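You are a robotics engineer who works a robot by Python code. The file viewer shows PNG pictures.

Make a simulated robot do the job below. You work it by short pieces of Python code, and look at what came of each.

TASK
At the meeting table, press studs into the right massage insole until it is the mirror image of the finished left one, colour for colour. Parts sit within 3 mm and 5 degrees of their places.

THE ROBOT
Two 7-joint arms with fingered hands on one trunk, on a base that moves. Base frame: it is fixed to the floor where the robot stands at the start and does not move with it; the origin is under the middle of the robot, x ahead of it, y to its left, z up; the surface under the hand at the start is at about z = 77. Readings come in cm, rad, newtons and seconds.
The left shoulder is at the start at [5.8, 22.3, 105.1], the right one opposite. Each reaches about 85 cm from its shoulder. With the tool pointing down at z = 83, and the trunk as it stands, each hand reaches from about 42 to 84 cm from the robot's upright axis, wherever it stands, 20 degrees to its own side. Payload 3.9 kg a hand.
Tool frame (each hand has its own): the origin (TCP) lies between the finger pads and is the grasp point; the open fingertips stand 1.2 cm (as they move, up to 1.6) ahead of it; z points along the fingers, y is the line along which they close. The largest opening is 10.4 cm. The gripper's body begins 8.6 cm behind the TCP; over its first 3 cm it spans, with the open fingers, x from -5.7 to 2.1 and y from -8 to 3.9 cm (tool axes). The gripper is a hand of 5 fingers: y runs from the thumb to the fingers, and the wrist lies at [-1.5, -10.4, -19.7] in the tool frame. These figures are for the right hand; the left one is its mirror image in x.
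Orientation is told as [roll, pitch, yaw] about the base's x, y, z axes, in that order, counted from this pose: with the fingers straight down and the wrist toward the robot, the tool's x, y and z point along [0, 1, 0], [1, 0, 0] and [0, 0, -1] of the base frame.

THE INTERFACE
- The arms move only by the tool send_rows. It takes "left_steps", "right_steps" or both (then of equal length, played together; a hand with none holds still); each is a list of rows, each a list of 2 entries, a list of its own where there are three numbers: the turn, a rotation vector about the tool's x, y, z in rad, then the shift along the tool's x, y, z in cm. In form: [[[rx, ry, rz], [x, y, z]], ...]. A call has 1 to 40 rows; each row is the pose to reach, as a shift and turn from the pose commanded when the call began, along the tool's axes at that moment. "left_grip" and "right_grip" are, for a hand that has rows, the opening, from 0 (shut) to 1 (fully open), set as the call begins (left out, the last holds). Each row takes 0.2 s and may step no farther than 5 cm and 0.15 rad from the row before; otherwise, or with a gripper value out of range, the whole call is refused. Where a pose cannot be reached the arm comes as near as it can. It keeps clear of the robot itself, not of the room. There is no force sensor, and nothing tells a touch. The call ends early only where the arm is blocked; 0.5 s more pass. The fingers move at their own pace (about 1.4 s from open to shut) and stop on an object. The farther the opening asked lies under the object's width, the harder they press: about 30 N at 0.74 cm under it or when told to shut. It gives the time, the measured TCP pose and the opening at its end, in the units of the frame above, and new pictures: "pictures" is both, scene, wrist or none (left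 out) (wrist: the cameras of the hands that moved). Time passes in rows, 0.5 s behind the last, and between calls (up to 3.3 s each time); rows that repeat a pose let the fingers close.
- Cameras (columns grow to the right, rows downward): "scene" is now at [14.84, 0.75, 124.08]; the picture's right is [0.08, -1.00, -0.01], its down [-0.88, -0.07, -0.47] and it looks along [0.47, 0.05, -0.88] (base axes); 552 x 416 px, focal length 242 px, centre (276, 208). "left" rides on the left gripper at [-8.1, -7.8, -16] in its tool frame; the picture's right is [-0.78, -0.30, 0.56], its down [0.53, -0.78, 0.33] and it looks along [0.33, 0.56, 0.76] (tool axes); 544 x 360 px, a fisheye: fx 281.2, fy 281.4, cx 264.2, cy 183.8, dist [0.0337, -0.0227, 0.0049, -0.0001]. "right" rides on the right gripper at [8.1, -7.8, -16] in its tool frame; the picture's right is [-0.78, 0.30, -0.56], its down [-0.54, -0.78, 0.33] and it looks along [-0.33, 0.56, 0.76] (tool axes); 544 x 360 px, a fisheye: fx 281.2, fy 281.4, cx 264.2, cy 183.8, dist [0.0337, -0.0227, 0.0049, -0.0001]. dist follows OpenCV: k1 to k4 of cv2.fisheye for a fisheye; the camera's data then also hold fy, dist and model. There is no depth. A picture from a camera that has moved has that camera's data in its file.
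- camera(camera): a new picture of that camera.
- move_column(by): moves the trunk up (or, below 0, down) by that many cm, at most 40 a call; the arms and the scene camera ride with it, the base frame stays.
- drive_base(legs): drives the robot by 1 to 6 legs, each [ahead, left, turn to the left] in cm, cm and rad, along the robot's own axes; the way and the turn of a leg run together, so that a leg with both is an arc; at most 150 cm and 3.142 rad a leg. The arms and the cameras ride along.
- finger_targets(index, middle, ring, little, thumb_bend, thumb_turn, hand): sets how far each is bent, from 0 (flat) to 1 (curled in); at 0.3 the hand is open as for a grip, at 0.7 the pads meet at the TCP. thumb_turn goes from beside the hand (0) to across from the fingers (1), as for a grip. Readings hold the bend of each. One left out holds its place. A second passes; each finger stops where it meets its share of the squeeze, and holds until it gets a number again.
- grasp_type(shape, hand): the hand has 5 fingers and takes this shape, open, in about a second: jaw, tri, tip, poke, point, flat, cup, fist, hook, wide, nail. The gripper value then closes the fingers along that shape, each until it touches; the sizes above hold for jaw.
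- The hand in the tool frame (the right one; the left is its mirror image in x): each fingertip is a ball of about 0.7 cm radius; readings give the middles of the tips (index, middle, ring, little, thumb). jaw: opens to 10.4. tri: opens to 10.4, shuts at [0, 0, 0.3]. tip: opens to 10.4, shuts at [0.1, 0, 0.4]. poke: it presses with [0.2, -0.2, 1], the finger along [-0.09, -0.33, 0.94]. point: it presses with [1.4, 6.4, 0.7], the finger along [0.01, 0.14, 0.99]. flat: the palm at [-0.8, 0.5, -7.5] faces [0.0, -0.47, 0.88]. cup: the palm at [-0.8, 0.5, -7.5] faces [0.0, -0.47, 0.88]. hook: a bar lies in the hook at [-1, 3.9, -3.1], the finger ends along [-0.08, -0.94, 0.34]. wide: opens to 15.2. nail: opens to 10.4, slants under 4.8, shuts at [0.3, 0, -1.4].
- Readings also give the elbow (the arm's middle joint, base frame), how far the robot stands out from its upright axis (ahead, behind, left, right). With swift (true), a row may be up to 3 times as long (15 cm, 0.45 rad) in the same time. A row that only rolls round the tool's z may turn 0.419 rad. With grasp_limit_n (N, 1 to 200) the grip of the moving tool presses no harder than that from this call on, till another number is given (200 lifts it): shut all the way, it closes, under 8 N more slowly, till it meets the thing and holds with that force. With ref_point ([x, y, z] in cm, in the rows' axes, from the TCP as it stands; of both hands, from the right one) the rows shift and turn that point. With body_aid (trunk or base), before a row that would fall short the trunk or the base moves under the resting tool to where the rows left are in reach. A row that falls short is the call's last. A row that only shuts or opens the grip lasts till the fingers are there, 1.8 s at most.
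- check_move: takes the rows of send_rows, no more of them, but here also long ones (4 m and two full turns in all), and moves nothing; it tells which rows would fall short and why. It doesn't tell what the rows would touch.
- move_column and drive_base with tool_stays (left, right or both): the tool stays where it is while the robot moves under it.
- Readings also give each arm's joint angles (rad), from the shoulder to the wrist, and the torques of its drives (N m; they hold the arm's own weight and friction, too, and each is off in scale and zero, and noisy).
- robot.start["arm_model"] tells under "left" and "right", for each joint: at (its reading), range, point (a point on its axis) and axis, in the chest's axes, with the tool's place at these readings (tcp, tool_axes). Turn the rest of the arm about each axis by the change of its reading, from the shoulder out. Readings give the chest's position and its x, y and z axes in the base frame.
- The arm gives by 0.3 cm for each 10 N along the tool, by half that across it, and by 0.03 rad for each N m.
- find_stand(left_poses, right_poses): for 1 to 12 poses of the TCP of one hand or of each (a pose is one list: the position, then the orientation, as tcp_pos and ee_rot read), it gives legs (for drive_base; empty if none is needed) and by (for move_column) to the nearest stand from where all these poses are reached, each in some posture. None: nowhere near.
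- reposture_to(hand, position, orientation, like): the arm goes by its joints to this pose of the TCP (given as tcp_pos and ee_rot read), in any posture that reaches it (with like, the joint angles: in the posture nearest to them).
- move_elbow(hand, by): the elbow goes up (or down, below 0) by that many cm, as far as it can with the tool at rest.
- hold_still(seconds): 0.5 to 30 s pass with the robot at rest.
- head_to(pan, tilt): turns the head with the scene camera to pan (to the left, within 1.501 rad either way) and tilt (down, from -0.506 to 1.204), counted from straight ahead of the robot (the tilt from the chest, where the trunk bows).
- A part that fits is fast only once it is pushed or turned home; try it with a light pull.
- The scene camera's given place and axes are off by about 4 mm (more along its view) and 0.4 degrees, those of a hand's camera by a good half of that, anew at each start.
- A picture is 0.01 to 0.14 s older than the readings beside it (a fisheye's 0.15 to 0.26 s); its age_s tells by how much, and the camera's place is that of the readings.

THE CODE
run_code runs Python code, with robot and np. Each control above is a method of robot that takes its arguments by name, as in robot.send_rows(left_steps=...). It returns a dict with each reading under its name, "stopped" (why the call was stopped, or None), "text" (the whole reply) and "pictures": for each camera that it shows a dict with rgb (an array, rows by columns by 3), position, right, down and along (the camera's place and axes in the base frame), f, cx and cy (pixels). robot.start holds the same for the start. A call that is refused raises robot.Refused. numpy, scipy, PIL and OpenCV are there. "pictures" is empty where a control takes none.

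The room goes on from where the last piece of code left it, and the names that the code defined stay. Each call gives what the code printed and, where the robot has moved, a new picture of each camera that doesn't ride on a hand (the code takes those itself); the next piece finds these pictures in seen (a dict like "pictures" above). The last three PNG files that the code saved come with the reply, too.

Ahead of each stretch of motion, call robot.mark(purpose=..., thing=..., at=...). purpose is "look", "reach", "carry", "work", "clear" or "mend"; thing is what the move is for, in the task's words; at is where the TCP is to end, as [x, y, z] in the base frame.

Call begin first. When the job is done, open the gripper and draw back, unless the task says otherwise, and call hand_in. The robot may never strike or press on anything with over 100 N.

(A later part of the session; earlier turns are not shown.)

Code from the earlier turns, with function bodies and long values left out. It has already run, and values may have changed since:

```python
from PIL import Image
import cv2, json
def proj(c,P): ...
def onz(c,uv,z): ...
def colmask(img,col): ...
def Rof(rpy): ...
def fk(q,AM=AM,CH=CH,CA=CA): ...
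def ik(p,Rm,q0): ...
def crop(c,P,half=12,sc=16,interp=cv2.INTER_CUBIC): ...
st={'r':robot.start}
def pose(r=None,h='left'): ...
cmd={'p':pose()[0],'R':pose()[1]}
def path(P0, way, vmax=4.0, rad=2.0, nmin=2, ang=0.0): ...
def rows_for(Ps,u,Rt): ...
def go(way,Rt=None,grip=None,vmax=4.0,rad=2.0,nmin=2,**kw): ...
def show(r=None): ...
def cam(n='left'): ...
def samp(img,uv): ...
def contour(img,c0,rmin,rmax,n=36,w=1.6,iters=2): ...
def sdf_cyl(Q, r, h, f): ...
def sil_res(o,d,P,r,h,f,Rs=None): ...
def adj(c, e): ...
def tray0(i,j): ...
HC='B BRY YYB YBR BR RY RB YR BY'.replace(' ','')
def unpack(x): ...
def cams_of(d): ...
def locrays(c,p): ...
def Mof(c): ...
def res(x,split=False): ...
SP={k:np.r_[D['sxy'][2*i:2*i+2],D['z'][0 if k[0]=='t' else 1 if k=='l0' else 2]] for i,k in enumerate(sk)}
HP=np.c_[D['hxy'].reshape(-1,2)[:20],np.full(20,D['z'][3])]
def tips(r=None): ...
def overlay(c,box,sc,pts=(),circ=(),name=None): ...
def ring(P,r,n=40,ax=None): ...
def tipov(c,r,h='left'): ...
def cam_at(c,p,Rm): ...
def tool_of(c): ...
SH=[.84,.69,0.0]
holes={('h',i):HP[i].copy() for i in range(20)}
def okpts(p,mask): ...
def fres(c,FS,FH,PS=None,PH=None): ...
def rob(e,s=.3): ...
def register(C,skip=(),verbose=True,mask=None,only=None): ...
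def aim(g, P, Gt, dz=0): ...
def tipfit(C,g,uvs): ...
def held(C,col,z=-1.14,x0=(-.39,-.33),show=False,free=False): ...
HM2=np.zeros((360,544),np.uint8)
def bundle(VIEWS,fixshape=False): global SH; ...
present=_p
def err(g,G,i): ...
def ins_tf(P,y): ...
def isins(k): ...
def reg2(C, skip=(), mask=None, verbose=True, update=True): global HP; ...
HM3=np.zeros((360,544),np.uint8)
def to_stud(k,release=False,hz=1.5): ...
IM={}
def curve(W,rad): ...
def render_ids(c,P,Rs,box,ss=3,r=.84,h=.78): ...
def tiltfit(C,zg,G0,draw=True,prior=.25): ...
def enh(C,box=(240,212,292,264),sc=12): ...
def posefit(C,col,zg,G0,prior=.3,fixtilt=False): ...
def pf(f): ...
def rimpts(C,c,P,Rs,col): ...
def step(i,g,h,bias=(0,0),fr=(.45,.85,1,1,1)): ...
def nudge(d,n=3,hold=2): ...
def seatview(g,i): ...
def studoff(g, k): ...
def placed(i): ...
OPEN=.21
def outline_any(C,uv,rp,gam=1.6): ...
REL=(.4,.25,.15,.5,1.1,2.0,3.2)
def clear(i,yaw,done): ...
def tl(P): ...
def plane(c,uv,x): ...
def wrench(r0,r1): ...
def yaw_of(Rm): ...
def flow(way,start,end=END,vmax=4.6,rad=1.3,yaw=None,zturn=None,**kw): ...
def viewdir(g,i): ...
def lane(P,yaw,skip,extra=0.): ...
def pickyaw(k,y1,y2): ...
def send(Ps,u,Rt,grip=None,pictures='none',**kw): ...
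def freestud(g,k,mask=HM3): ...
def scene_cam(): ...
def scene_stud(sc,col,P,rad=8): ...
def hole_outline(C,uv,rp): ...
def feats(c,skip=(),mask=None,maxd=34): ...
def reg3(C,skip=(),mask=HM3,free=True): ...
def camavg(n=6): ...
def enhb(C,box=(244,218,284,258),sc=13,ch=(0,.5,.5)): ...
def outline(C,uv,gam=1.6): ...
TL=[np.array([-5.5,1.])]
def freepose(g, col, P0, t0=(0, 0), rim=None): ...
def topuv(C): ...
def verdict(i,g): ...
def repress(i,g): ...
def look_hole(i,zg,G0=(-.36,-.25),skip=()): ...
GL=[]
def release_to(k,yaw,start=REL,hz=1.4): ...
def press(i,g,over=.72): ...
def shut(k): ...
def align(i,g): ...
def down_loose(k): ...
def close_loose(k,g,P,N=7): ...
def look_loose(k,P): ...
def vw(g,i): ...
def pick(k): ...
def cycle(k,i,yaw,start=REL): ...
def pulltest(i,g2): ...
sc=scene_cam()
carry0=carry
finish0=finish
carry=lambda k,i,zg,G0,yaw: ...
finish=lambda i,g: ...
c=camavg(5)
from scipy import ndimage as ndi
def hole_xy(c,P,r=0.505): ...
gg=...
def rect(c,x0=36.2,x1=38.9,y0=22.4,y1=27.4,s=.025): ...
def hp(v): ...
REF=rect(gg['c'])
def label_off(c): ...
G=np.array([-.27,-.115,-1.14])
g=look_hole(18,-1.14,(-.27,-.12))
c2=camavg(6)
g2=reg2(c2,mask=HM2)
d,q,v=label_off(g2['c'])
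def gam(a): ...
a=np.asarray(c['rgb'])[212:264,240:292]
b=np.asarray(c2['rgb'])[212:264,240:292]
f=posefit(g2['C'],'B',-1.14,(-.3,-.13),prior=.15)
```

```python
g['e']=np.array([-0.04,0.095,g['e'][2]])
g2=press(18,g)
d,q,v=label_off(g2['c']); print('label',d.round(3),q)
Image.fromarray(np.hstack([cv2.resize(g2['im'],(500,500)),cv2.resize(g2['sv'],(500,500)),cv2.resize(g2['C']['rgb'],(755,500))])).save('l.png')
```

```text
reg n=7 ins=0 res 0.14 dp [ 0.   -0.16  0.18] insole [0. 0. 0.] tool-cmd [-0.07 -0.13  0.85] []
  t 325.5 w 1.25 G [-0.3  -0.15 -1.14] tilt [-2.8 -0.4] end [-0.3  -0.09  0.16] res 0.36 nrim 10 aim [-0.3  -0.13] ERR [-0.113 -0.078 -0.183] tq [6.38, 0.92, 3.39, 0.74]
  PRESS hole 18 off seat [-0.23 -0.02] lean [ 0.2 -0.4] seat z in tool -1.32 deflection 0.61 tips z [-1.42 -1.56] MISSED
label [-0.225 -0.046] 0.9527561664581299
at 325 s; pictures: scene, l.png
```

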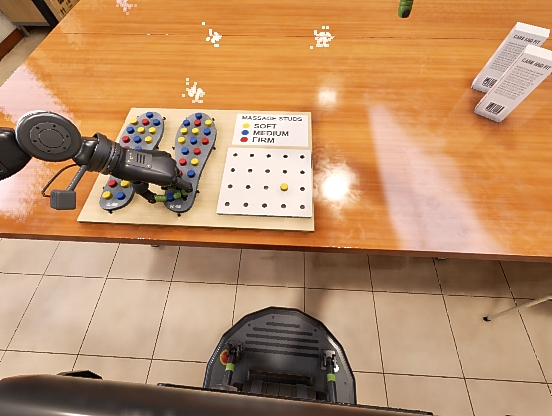

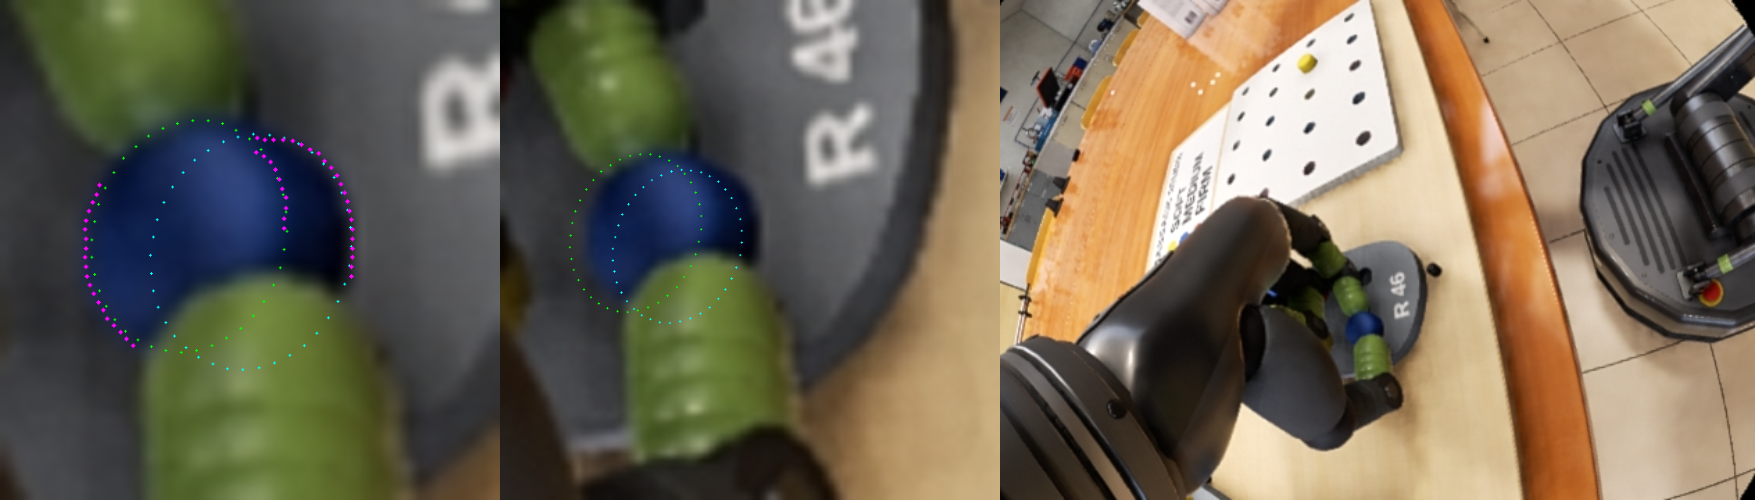

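```python
show()
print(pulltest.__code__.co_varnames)
print(st['r']['left_joint torques'])
cP=camavg(6); gP=reg2(cP,mask=HM2)
print('seat z in tool', (gP['p'][2]-(HP[18][2]+SH[1])).round(2))
imgs=[np.asarray(x['rgb'])[205:271,234:300] for x in (c,c2,cP)]
Image.fromarray(np.hstack([cv2.resize(gam(a),(594,594),interpolation=cv2.INTER_CUBIC) for a in imgs])).save('l.png')
```

```text
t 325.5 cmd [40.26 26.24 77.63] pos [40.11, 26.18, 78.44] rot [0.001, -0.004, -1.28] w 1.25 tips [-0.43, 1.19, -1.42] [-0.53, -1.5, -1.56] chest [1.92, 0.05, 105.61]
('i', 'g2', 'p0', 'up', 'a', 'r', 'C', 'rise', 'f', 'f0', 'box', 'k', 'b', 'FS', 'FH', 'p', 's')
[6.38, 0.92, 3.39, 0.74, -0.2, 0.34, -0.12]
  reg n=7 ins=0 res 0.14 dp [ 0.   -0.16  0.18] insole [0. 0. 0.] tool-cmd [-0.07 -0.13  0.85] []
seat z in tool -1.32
at 325 s; pictures: l.png
```

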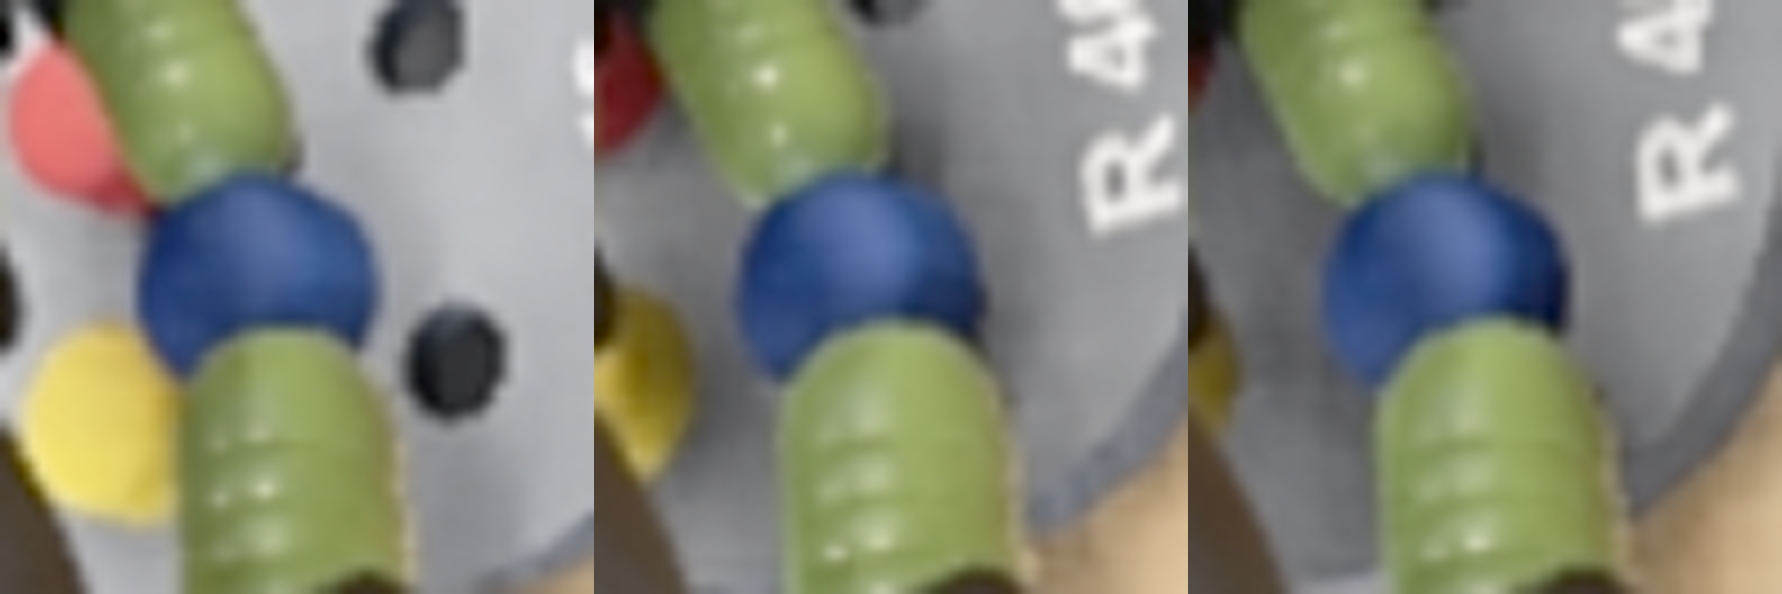

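```python
p0=cmd['p'].copy(); p1=np.array([p0[0]-0.05,p0[1]-0.03,78.56])
robot.mark(purpose='mend',thing='blue stud',at=np.round(p1,1).tolist())
send([p0+(p1-p0)*f for f in (0.4,0.6,0.85,1,1)],np.ones(5),cmd['R'],grip=OPEN)
c3=camavg(4); g3=reg2(c3,mask=HM3)
d,q,v=label_off(g3['c']); print('label',d.round(3),q)
S=HP[18]+np.array([d[0],d[1],SH[1]])
Gm=g3['R'].T@(S-g3['p']); print('seat in tool',Gm.round(2))
print(held(g3['C'],'B',z=Gm[2],x0=Gm[:2])[:2])
show()
im=overlay(g3['c'],(234,205,300,271),10,[(ring(S,0.82),(0,255,0)),(ring(S-[0,0,SH[1]],0.84),(255,255,255))])
Image.fromarray(im).save('l.png')
```

```text
reg n=7 ins=0 res 0.12 dp [-0.05 -0.14 -0.01] insole [0. 0. 0.] tool-cmd [-0.04 -0.07  0.2 ] []
label [-0.206 -0.046] 0.9587419033050537
seat in tool [-0.36 -0.17 -1.04]
(array([-0.37365282, -0.20516567, -1.04306635]), np.float64(0.1530173316363424))
t 326.9 cmd [40.21 26.21 78.56] pos [40.02, 26.3, 78.63] rot [0.0, 0.003, -1.279] w 2.28 tips [-0.3, 1.76, -1.41] [-0.32, -1.86, -1.47] chest [2.0, 0.16, 105.59]
at 327 s; pictures: scene, l.png
```

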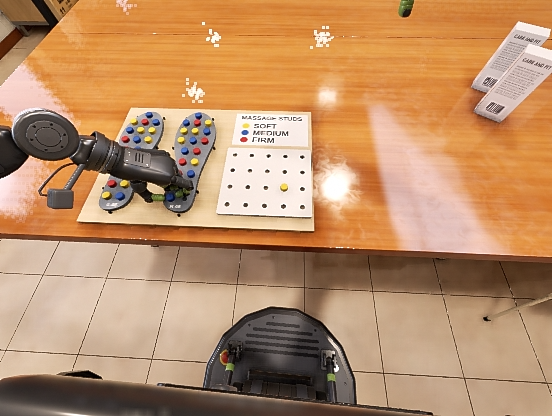

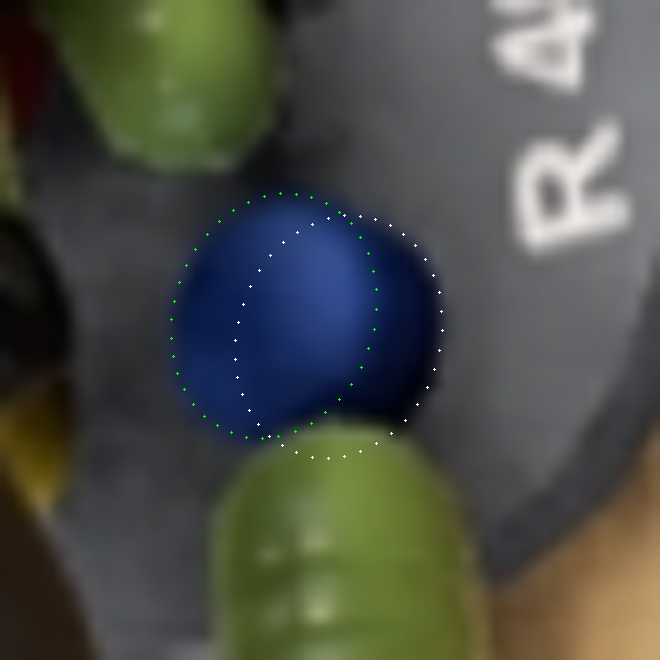

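```python
robot.mark(purpose='work',thing='blue stud',at=np.round(cmd['p']-[0,0,.2],1).tolist())
send([cmd['p']]*4,np.ones(4),cmd['R'],grip=0,grasp_limit_n=10)
tq0=np.array(st['r']['left_joint torques'])
nudge([0,0,-.78],3,2)
c4=camavg(4); g4=reg2(c4,mask=HM2)
d,q,v=label_off(g4['c']); print('label',d.round(3),q)
S=HP[18]+np.array([d[0],d[1],SH[1]])
Gm=g4['R'].T@(S-g4['p']); print('seat in tool',Gm.round(2))
print(held(g4['C'],'B',z=Gm[2],x0=Gm[:2])[:2])
show(); print(tq0, st['r']['left_joint torques'])
im=overlay(g4['c'],(234,205,300,271),10,[(ring(S,0.82),(0,255,0)),(ring(S-[0,0,SH[1]],0.84),(255,255,255))])
Image.fromarray(im).save('l.png')
```

```text
reg n=7 ins=0 res 0.15 dp [-0.01 -0.13  0.17] insole [0. 0. 0.] tool-cmd [-0.02  0.01  1.03] []
label [-0.186  0.024] 0.9593811631202698
seat in tool [-0.36 -0.15 -0.99]
(array([-0.34023962, -0.21331214, -0.98926693]), np.float64(0.2538171125390077))
t 329.8 cmd [40.21 26.21 77.78] pos [40.01, 26.19, 78.69] rot [0.003, 0.0, -1.279] w 1.23 tips [-0.37, 1.2, -1.36] [-0.37, -1.47, -1.53] chest [1.86, 0.09, 105.61]
[ 8.91  1.51  5.66  0.67  0.35  0.35 -0.06] [5.1, 0.97, 2.1, 0.6, -0.43, -0.14, -0.15]
at 330 s; pictures: scene, l.png
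```

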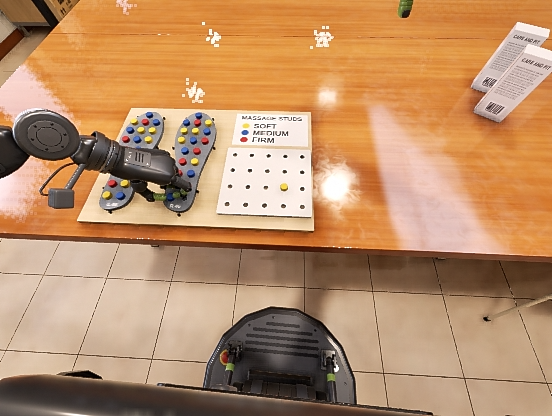

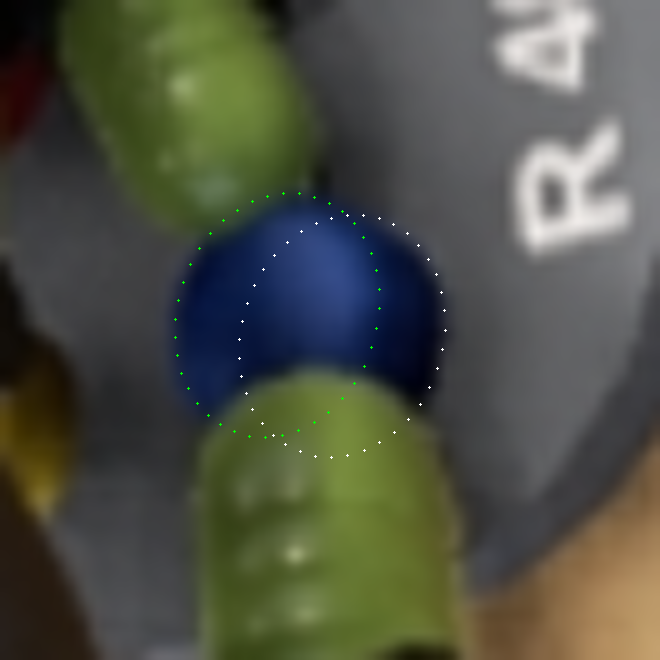

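```python
dd=np.array([-.19,-.01,0])
for i in range(20): HP[i]=HP[i]+dd*(1 if i>=18 else .7)
for i in range(18):
    k='p%d'%i; SP[k]=SP[k]+dd*.7; present[k]=(present[k][0],SP[k].copy())
holes[('h',19)]=HP[19].copy()
placed(18)
print([k for k in holes if k[0]=='h'], lane(HP[19],-.7,None))
GP=np.array([-.3,-.15,-1.08])
carry=lambda k,i,zg,G0,yaw: carry0(k,i,zg,G0,yaw,hz=2.4)
finish=lambda i,g: g
try:
    g=cycle('t23',19,-0.7)
finally:
    carry=carry0; finish=finish0
Image.fromarray(np.hstack([cv2.resize(IM['grip']['im'],(520,520)),cv2.resize(g['im'],(520,520)),cv2.resize(g['c']['rgb'],(786,520))])).save('l.png')
```

```text
[('h', 19)] 0.4829323479026536
== t23 -> 19 Y pick yaw -1.00 lane at hole 0.48
  reg n=5 ins=0 res 0.13 dp [0.   0.03 0.06] insole [0. 0. 0.] tool-cmd [-0.04 -0.12  0.28] []
  down: left to go [-0.03  0.02 -0.02] sway [ 0.07 -0.03  0.04]
  grip t 335.8 w 1.09 map [-0.34 -0.22 -1.01] G [-0.36 -0.17 -1.01] tilt [-1.5 -1.6] end [-0.4  -0.14  0.29] res 0.20 nrim 11 tq [14.34, 0.23, 6.33, 0.93]
  reg n=15 ins=0 res 0.15 dp [ 0.08 -0.24  0.11] insole [0. 0. 0.] tool-cmd [-0.04 -0.03  0.28] []
  t 339.3 w 1.09 G [-0.37 -0.18 -1.01] tilt [-2.8 -1.3] end [-0.4  -0.12  0.29] res 0.13 nrim 7 aim [-0.38 -0.16] ERR [ 0.064 -0.01   2.437] tq [7.75, 1.14, 6.12, 1.21]
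  sank in the pinch by 0.01
at 339 s; pictures: scene, l.png
```

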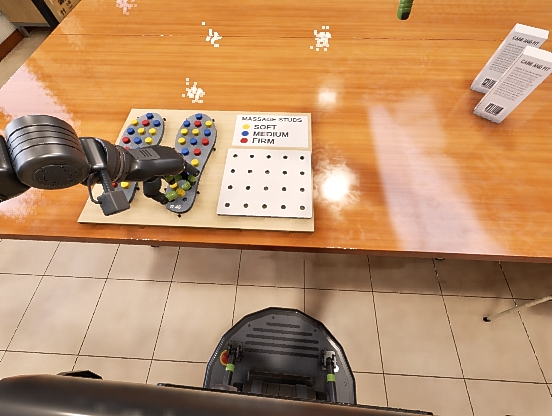

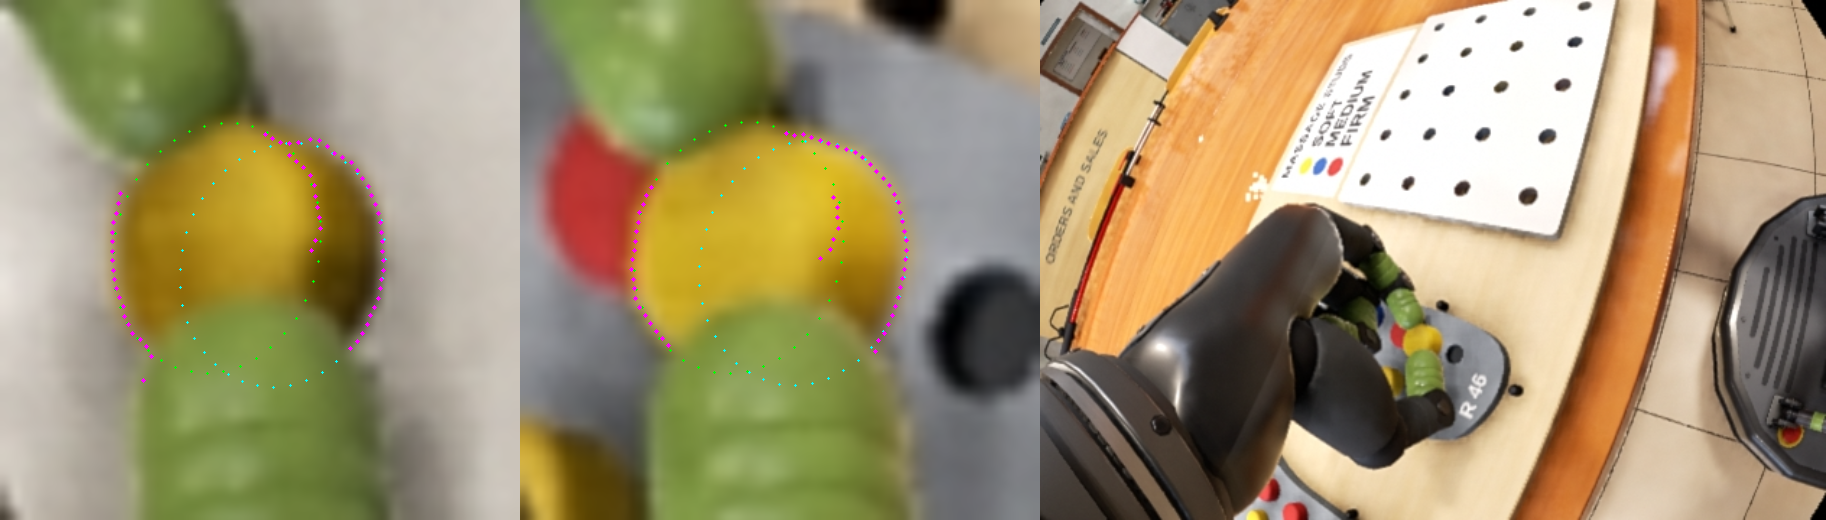

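```python
c=camavg(5); gg=reg2(c,mask=HM2)
x,n,e=hole_xy(gg['c'],HP[19]); print(19,(x[:2]-HP[19][:2]).round(3),x[2].round(3),n,e.round(3))
d,q,v=label_off(gg['c']); print('label vs old ref',d.round(3),q)
assert n>30 and abs(x[2]-.505)<.03
HP[19]=np.array([x[0],x[1],HP[19][2]]); holes[('h',19)]=HP[19].copy()
def rect(c,x0=36.0,x1=38.7,y0=22.4,y1=27.0,s=.025,_r=rect): return _r(c,x0,x1,y0,y1,s)
REF=rect(gg['c'])
g['e']=err(gg,g['Gs'],19); print(g['e'])
step(19,g,0.7,fr=(0.4,0.8,0.97,1,1,1))
g=look_hole(19,g['G'][2],g['G'][:2])
d,q,v=label_off(g['c']); print('label',d.round(3),q,'true err',(g['e'][:2]-d).round(3))
Image.fromarray(np.hstack([cv2.resize(g['im'],(520,520)),cv2.resize(g['c']['rgb'],(786,520)),np.repeat(cv2.resize(np.hstack([REF,v]).clip(0,255).astype(np.uint8),(562,520))[...,None],3,2)])).save('l.png')
```

```text
reg n=15 ins=0 res 0.14 dp [ 0.08 -0.24  0.11] insole [0. 0. 0.] tool-cmd [-0.04 -0.03  0.28] []
19 [-0.003  0.005] 0.507 36 0.008
label vs old ref [-0.198 -0.038] 0.8831992745399475
[ 0.06810325 -0.01387643  2.43857178]
  reg n=15 ins=0 res 0.13 dp [-0.   -0.18  0.09] insole [0. 0. 0.] tool-cmd [-0.1   0.06  0.35] []
  t 340.6 w 1.05 G [-0.38 -0.28 -1.01] tilt [-5.  -3.6] end [-0.47 -0.17  0.29] res 0.24 nrim 9 aim [-0.4  -0.19] ERR [-0.093  0.083  0.769] tq [8.08, 1.25, 5.83, 1.01]
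label [0.041 0.019] 0.7519897818565369 true err [-0.135  0.063]
at 341 s; pictures: scene, l.png
```

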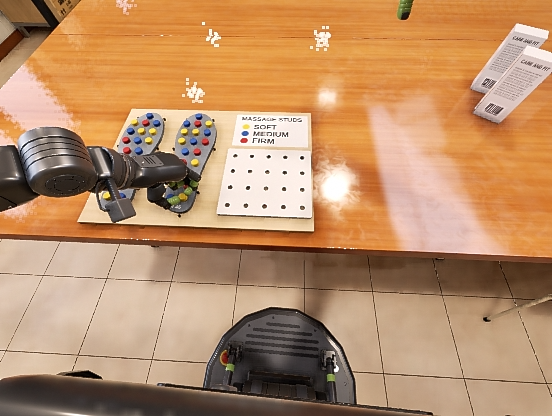

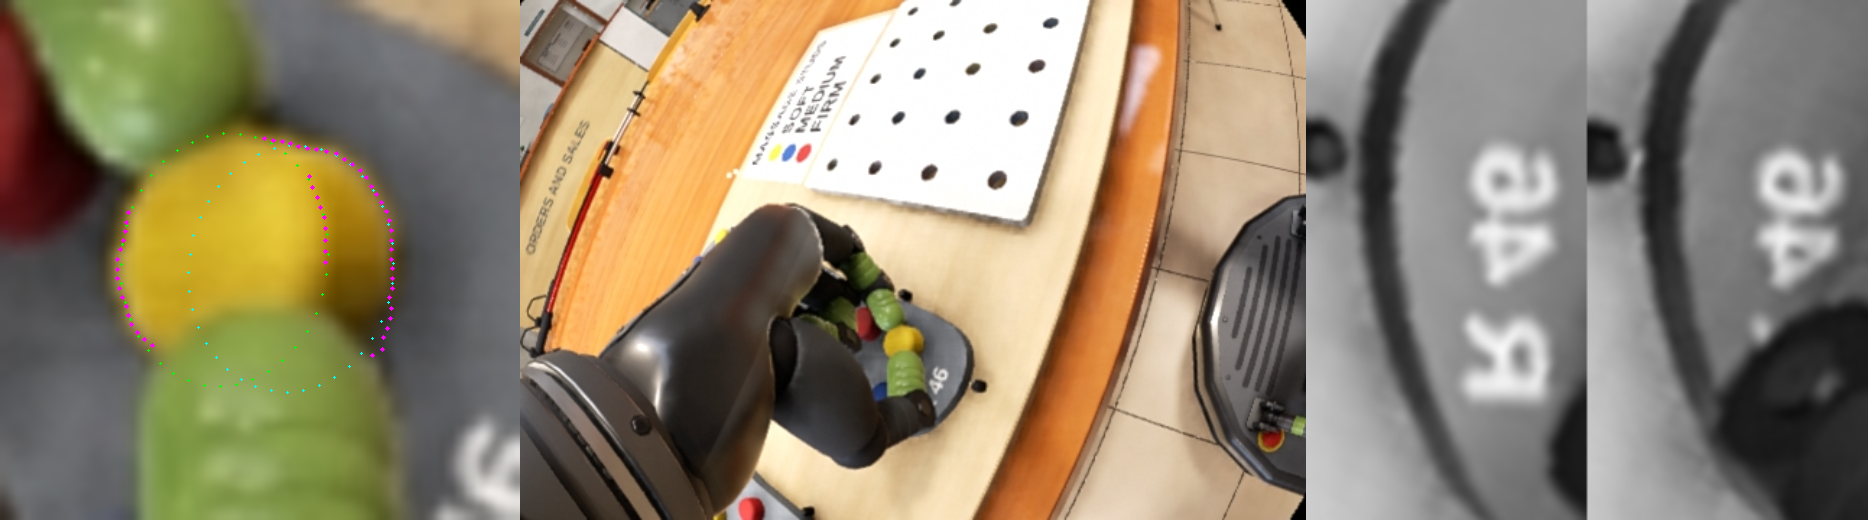

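```python
def rect(c,x0=36.0,x1=38.7,y0=22.6,y1=25.3,s=.025,_r=rect): return _r(c,x0,x1,y0,y1,s)
REF=rect(gg['c'])
d,q,v=label_off(g['c']); print('label',d.round(3),q)
g['e']=np.array([-0.155,0.05,g['e'][2]])
step(19,g,0.64,fr=(0.7,1,1,1,1))
GL[:]=GL[-1:]
g=look_hole(19,g['G'][2],g['G'][:2])
d,q,v=label_off(g['c']); print('label',d.round(3),q,'true err',(g['e'][:2]-d).round(3))
Image.fromarray(np.hstack([cv2.resize(g['im'],(520,520)),cv2.resize(g['c']['rgb'],(786,520)),np.repeat(cv2.resize(np.hstack([REF,v]).clip(0,255).astype(np.uint8),(562,520))[...,None],3,2)])).save('l.png')
```

```text
label [0.034 0.026] 0.9604434370994568
  reg n=15 ins=0 res 0.14 dp [ 0.14 -0.    0.1 ] insole [0. 0. 0.] tool-cmd [-0.02  0.07  0.36] []
  t 341.7 w 1.05 G [-0.39 -0.27 -1.01] tilt [-4.  -3.7] end [-0.47 -0.18  0.29] res 0.19 nrim 8 aim [-0.43 -0.23] ERR [0.098 0.052 0.652] tq [8.85, 1.74, 6.01, 1.17]
label [0.04  0.032] 0.9671804308891296 true err [0.058 0.021]
at 342 s; pictures: scene, l.png
```

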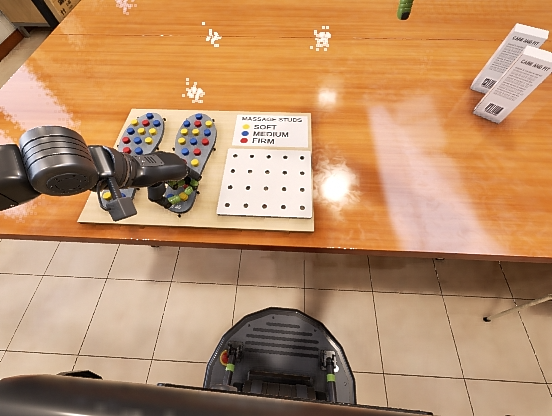

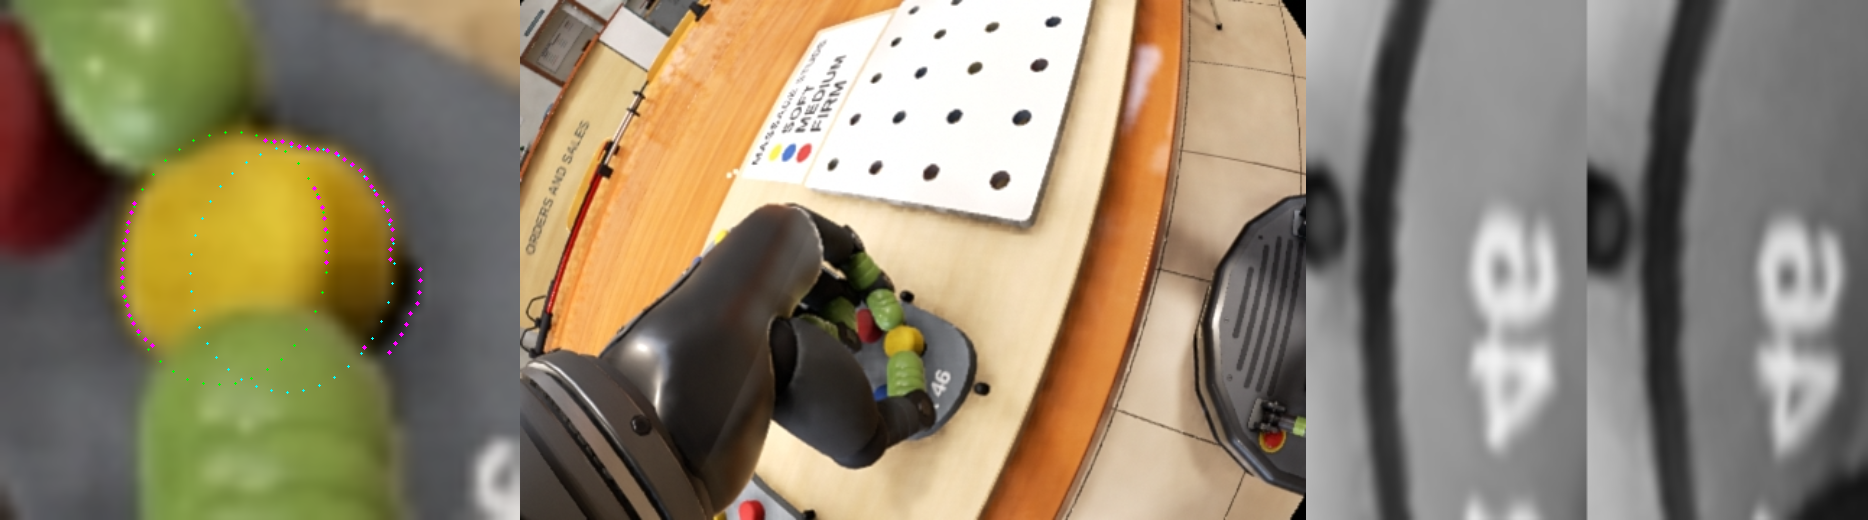

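```python
g['e']=np.array([0.045,0.02,g['e'][2]])
HP[19]=HP[19]+np.array([.04,.03,0]); holes[('h',19)]=HP[19].copy()
g2=press(19,g)
d,q,v=label_off(g2['c']); print('label',(d-[.04,.03]).round(3),q); show()
Image.fromarray(np.hstack([cv2.resize(g2['im'],(500,500)),cv2.resize(g2['sv'],(500,500)),cv2.resize(g2['C']['rgb'],(755,500))])).save('l.png')
```

```text
reg n=15 ins=0 res 0.15 dp [ 0.02 -0.05  0.14] insole [0. 0. 0.] tool-cmd [-0.01  0.02  1.02] []
  t 343.0 w 1.23 G [-0.35 -0.22 -1.01] tilt [-2.1 -1.1] end [-0.38 -0.17  0.29] res 0.19 nrim 9 aim [-0.36 -0.21] ERR [ 0.087 -0.007 -0.105] tq [3.19, 0.81, 0.99, 0.65]
  PRESS hole 19 off seat [ 0.01 -0.02] lean [-1.1 -1.1] seat z in tool -1.12 deflection 0.78 tips z [-1.38 -1.49] OK
label [ 0.032 -0.056] 0.9282180666923523
t 343.0 cmd [40.43 23.47 77.67] pos [40.22, 23.54, 78.49] rot [0.001, -0.005, -0.7] w 1.23 tips [-0.41, 1.18, -1.38] [-0.29, -1.5, -1.49] chest [1.78, 0.01, 105.89]
at 343 s; pictures: scene, l.png
```

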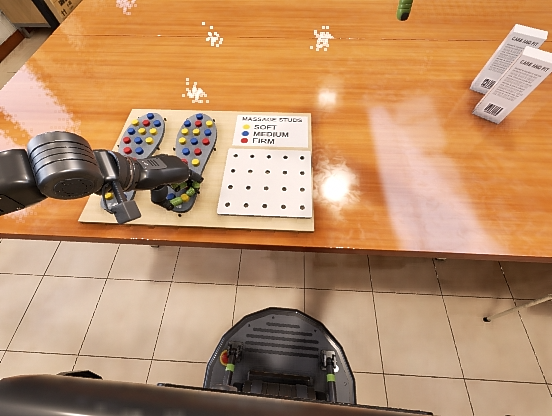

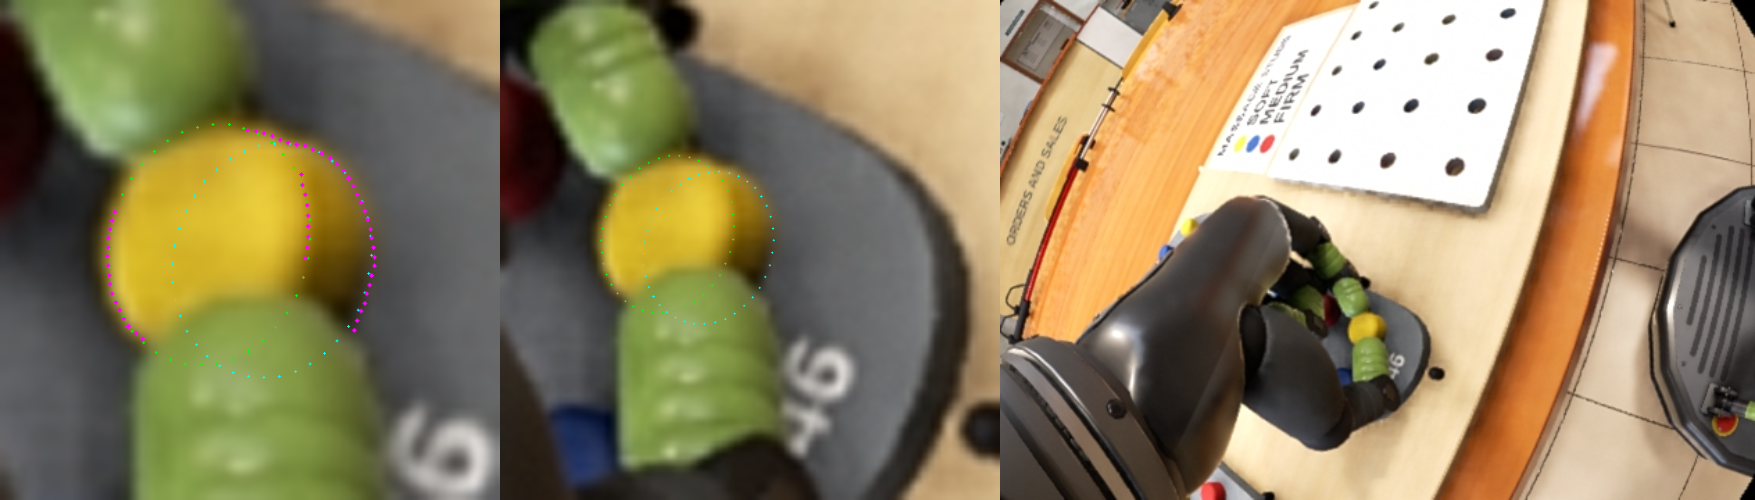

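```python
placed(19)
s=robot.start
print({k:v for k,v in s.items() if k.startswith('left') and ('tcp' in k or 'rot' in k or 'elbow' in k)})
print({k:v for k,v in st['r'].items() if 'elbow' in k})
for P,yaw in (([46,54,98],-0.7),([50,52,100],-0.3),([52,30,108],-0.3)):
    R=Rof(yaw)
    Ps=[cmd['p']+[0,0,5],np.array(P,float)]
    print(P,robot.check_move(left_steps=rows_for(Ps,np.array([0,1.]),R))['text'][:300])
Image.fromarray(np.asarray(s['pictures']['scene']['rgb'])).save('a.png')
```

```text
{'left_tcp_pos': [40.04, 26.01, 109.52], 'left_ee_rot': [-0.003, 0.001, 0.001], 'left_elbow': [23.89, 49.27, 109.24]}
{'left_elbow': [13.87, 54.16, 103.64], 'right_elbow': [35.07, -35.68, 112.59]}
Traceback (most recent call last):
  File "code125", line 6, in <module>
    R=Rof(yaw)
  File "code4", line 4, in Rof
    def Rof(rpy): return Rot.from_euler('xyz',rpy).as_matrix()@R0T
                         ~~~~~~~~~~~~~~^^^^^^^^^^^
ValueError: Expected `angles` to be at most 2-dimensional with width equal to number of axes specified, got () for shape
at 343 s; pictures: none, as the robot has not moved
```

```python
p0=cmd['p'].copy()
robot.mark(purpose='clear',thing='right insole',at=[40.0,26.0,109.0])
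flow([[p0[0],p0[1],83.0],[p0[0],p0[1]+.3,86.0]],start=REL,end=(0.5,1.4,2.4,3.6),grip=OPEN)
cA=camavg(4)
flow([[40.2,25,100],[40.0,26.0,109.0]],start=(1.0,2.2,3.5),end=(0.1,0.6,1.5,2.8,4.0),yaw=0.0,grip=1.0)
show()
cB=camavg(4)
Image.fromarray(np.vstack([cv2.resize(np.asarray(x['rgb']),(1088,720),interpolation=cv2.INTER_CUBIC) for x in (cA,cB)])).save('l.png')
sc=np.mean([np.asarray(robot.camera(camera='scene')['pictures']['scene']['rgb'],float) for _ in range(6)],0)
Image.fromarray(sc.clip(0,255).astype(np.uint8)[100:235,70:240]).resize((1360,1080),Image.LANCZOS).save('a.png')
```

```text
Traceback (most recent call last):
  File "code126", line 5, in <module>
    flow([[40.2,25,100],[40.0,26.0,109.0]],start=(1.0,2.2,3.5),end=(0.1,0.6,1.5,2.8,4.0),yaw=0.0,grip=1.0)
    ~~~~^^^^^^^^^^^^^^^^^^^^^^^^^^^^^^^^^^^^^^^^^^^^^^^^^^^^^^^^^^^^^^^^^^^^^^^^^^^^^^^^^^^^^^^^^^^^^^^^^^
  File "code52", line 19, in flow
    return send(Ps,np.cumsum(w)/w.sum(),Rof([0,0,y0+dy]),pictures='none',**kw)
  File "code54", line 18, in send
    r=_send(Ps,u,Rt,grip,pictures,**kw);assert not r['stopped'];return r
  File "code7", line 27, in send
    r=robot.send_rows(left_steps=rows,pictures=pictures,**kw)
Refused: row 38 steps farther than a row can; nothing moved
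at 345 s; pictures: scene
```

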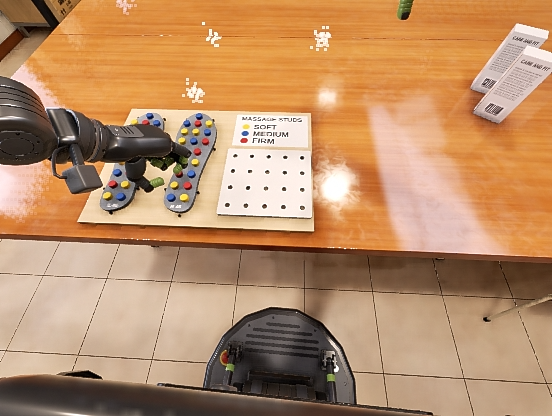

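```python
p0=cmd['p'].copy(); p1=np.array([40.0,26.0,109.0])
t=np.arange(1,10)/9; u=t*t*(3-2*t)
send([p0+(p1-p0)*f for f in u],u,Rof([0,0,0]),grip=1.0)
show()
cB=camavg(4)
Image.fromarray(np.vstack([cv2.resize(np.asarray(x['rgb']),(1088,720),interpolation=cv2.INTER_CUBIC) for x in (cA,cB)])).save('l.png')
sc=np.mean([np.asarray(cam('scene')['rgb'],float) for _ in range(6)],0)
Image.fromarray(sc.clip(0,255).astype(np.uint8)[100:235,70:240]).resize((1360,1080),Image.LANCZOS).save('a.png')
```

```text
t 348.2 cmd [ 40.  26. 109.] pos [39.85, 25.77, 109.17] rot [0.004, -0.001, 0.001] w 9.69 tips [0.04, 5.86, 0.23] [-0.02, -5.97, 0.19] chest [1.78, 0.05, 106.1]
at 351 s; pictures: scene, l.png, a.png
```

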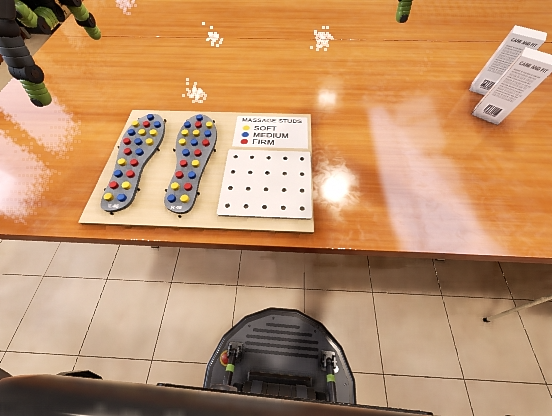

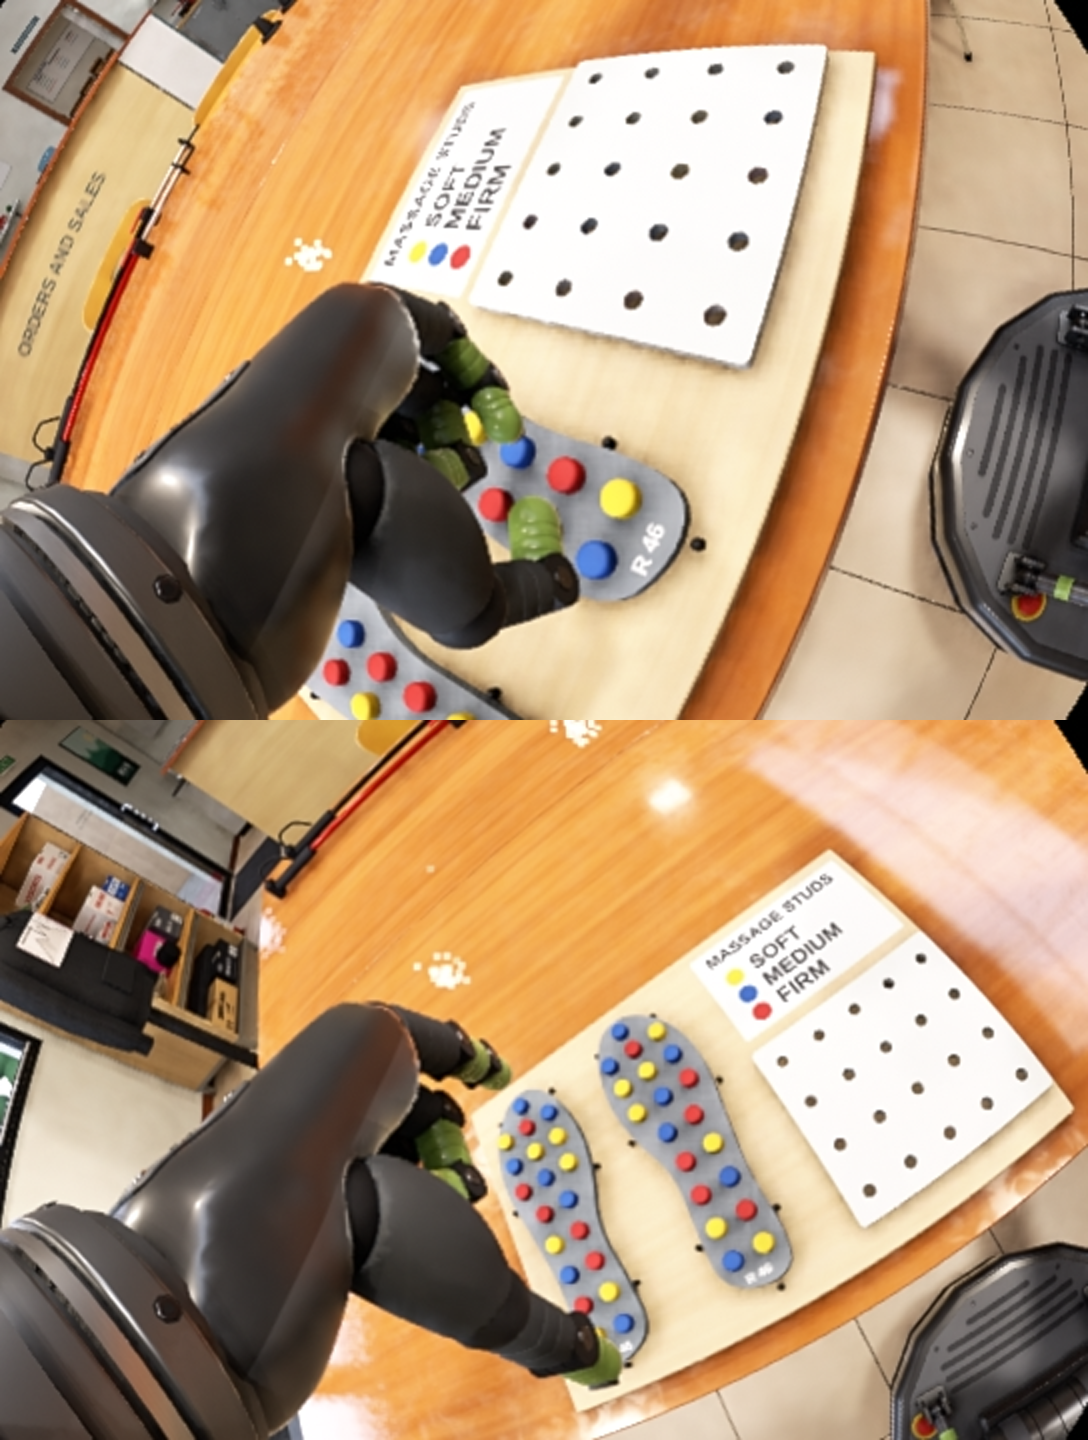

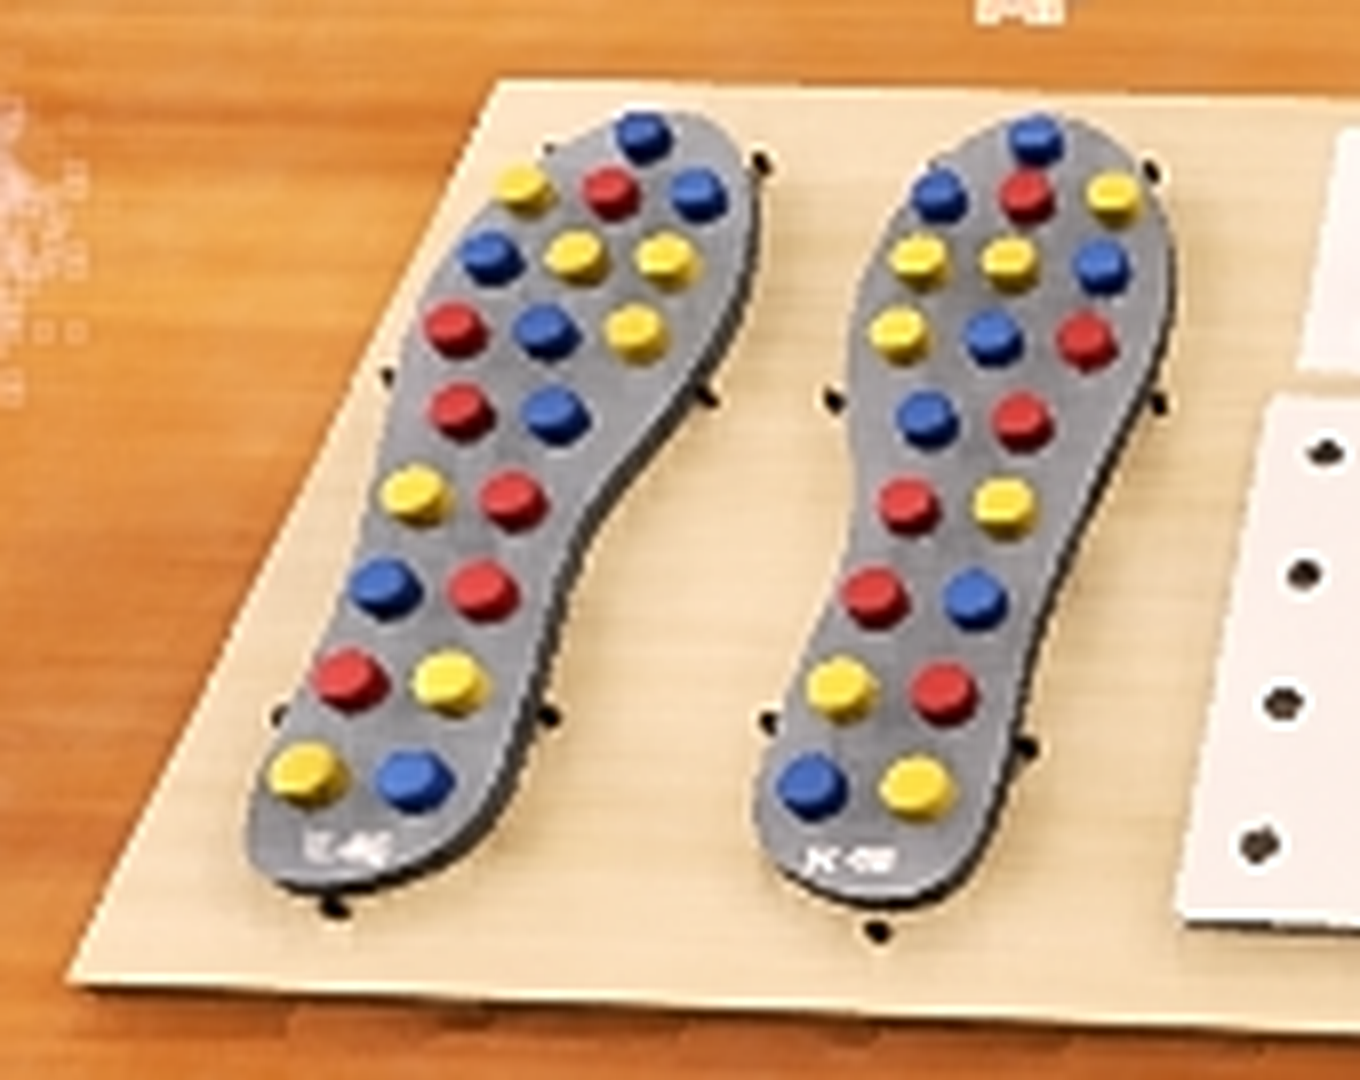

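```python
cB=camavg(8)
def resid(c,name):
    rgb=np.asarray(c['rgb'],float)
    P=np.array([HP[i]+[0,0,.45] for i in range(20)])
    uv=np.asarray(proj(c,P))[:,:2]
    R_,G_,B_=rgb[...,0],rgb[...,1],rgb[...,2]; S_=rgb.sum(2)+30
    sco={'R':(R_-np.maximum(G_,B_))/S_,'B':(B_-np.maximum(R_,G_))/S_,'Y':(np.minimum(R_,G_)-B_)/S_}
    yy,xx=np.mgrid[:rgb.shape[0],:rgb.shape[1]]
    def cen(i,u):
        for _ in range(4):
            m=(xx-u[0])**2+(yy-u[1])**2<6.0**2
            s=sco[HC[i]]*m; top=np.sort(s[m])[-12:].mean()
            w=np.clip((s/top-.4)/.3,0,1); u=np.array([(w*xx).sum(),(w*yy).sum()])/w.sum()
        return u
    U=np.array([cen(i,uv[i]) for i in range(20)]); sh=np.median(U-uv,0)
    U=np.array([cen(i,uv[i]+sh) for i in range(20)])
    W=np.array([np.asarray(onz(c,U[i],P[i][2])).reshape(-1)[:3] for i in range(20)])
    A=np.c_[P[:,:2]-P[:,:2].mean(0),np.ones(20)]
    D=W[:,:2]-P[:,:2]; r=D-A@np.linalg.lstsq(A,D,rcond=None)[0]
    print(name,'residual mm',np.round(10*np.linalg.norm(r,axis=1),1).tolist())
resid(cB,'hand')
cs=dict(cam('scene')); cs['rgb']=sc
try: resid(cs,'scene')
except Exception as e: print(e)
Image.fromarray(np.asarray(cB['rgb'])[135:330,235:410]).resize((1050,1170),Image.LANCZOS).save('l.png')
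```

```text
hand residual mm [0.3, 0.1, 0.3, 0.3, 0.2, 0.4, 0.2, 0.1, 0.5, 0.1, 0.1, 0.1, 0.1, 0.2, 0.1, 0.3, 0.3, 0.1, 0.3, 0.3]
scene residual mm [1.6, 0.8, 0.8, 1.0, 1.0, 0.6, 1.0, 0.9, 0.8, 0.5, 0.4, 0.1, 0.2, 0.7, 0.1, 0.7, 0.3, 0.4, 0.9, 0.2]
at 355 s; pictures: l.png
```

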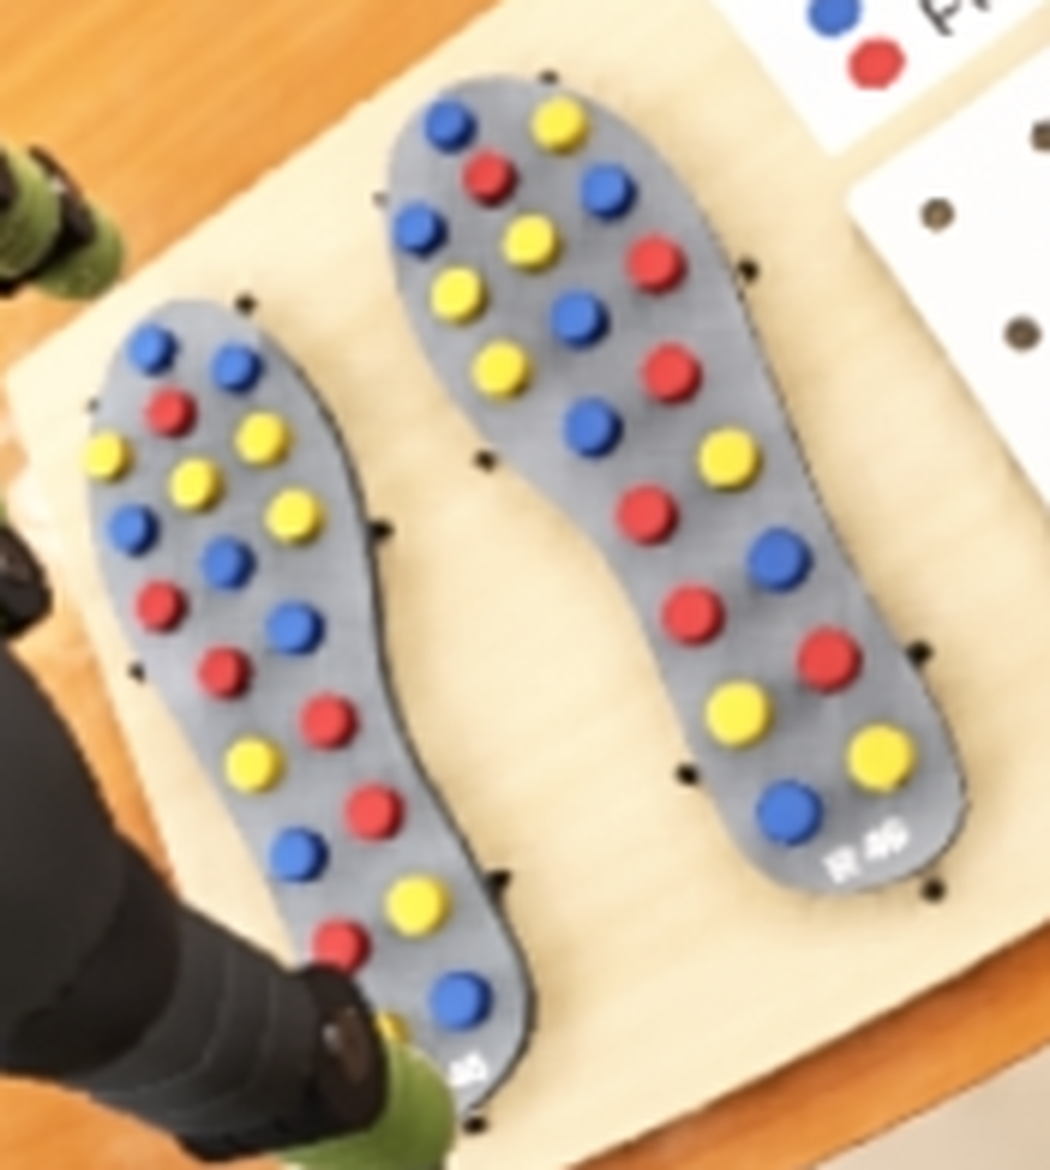

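Request:
hand_in()

```text
Handed in.
```

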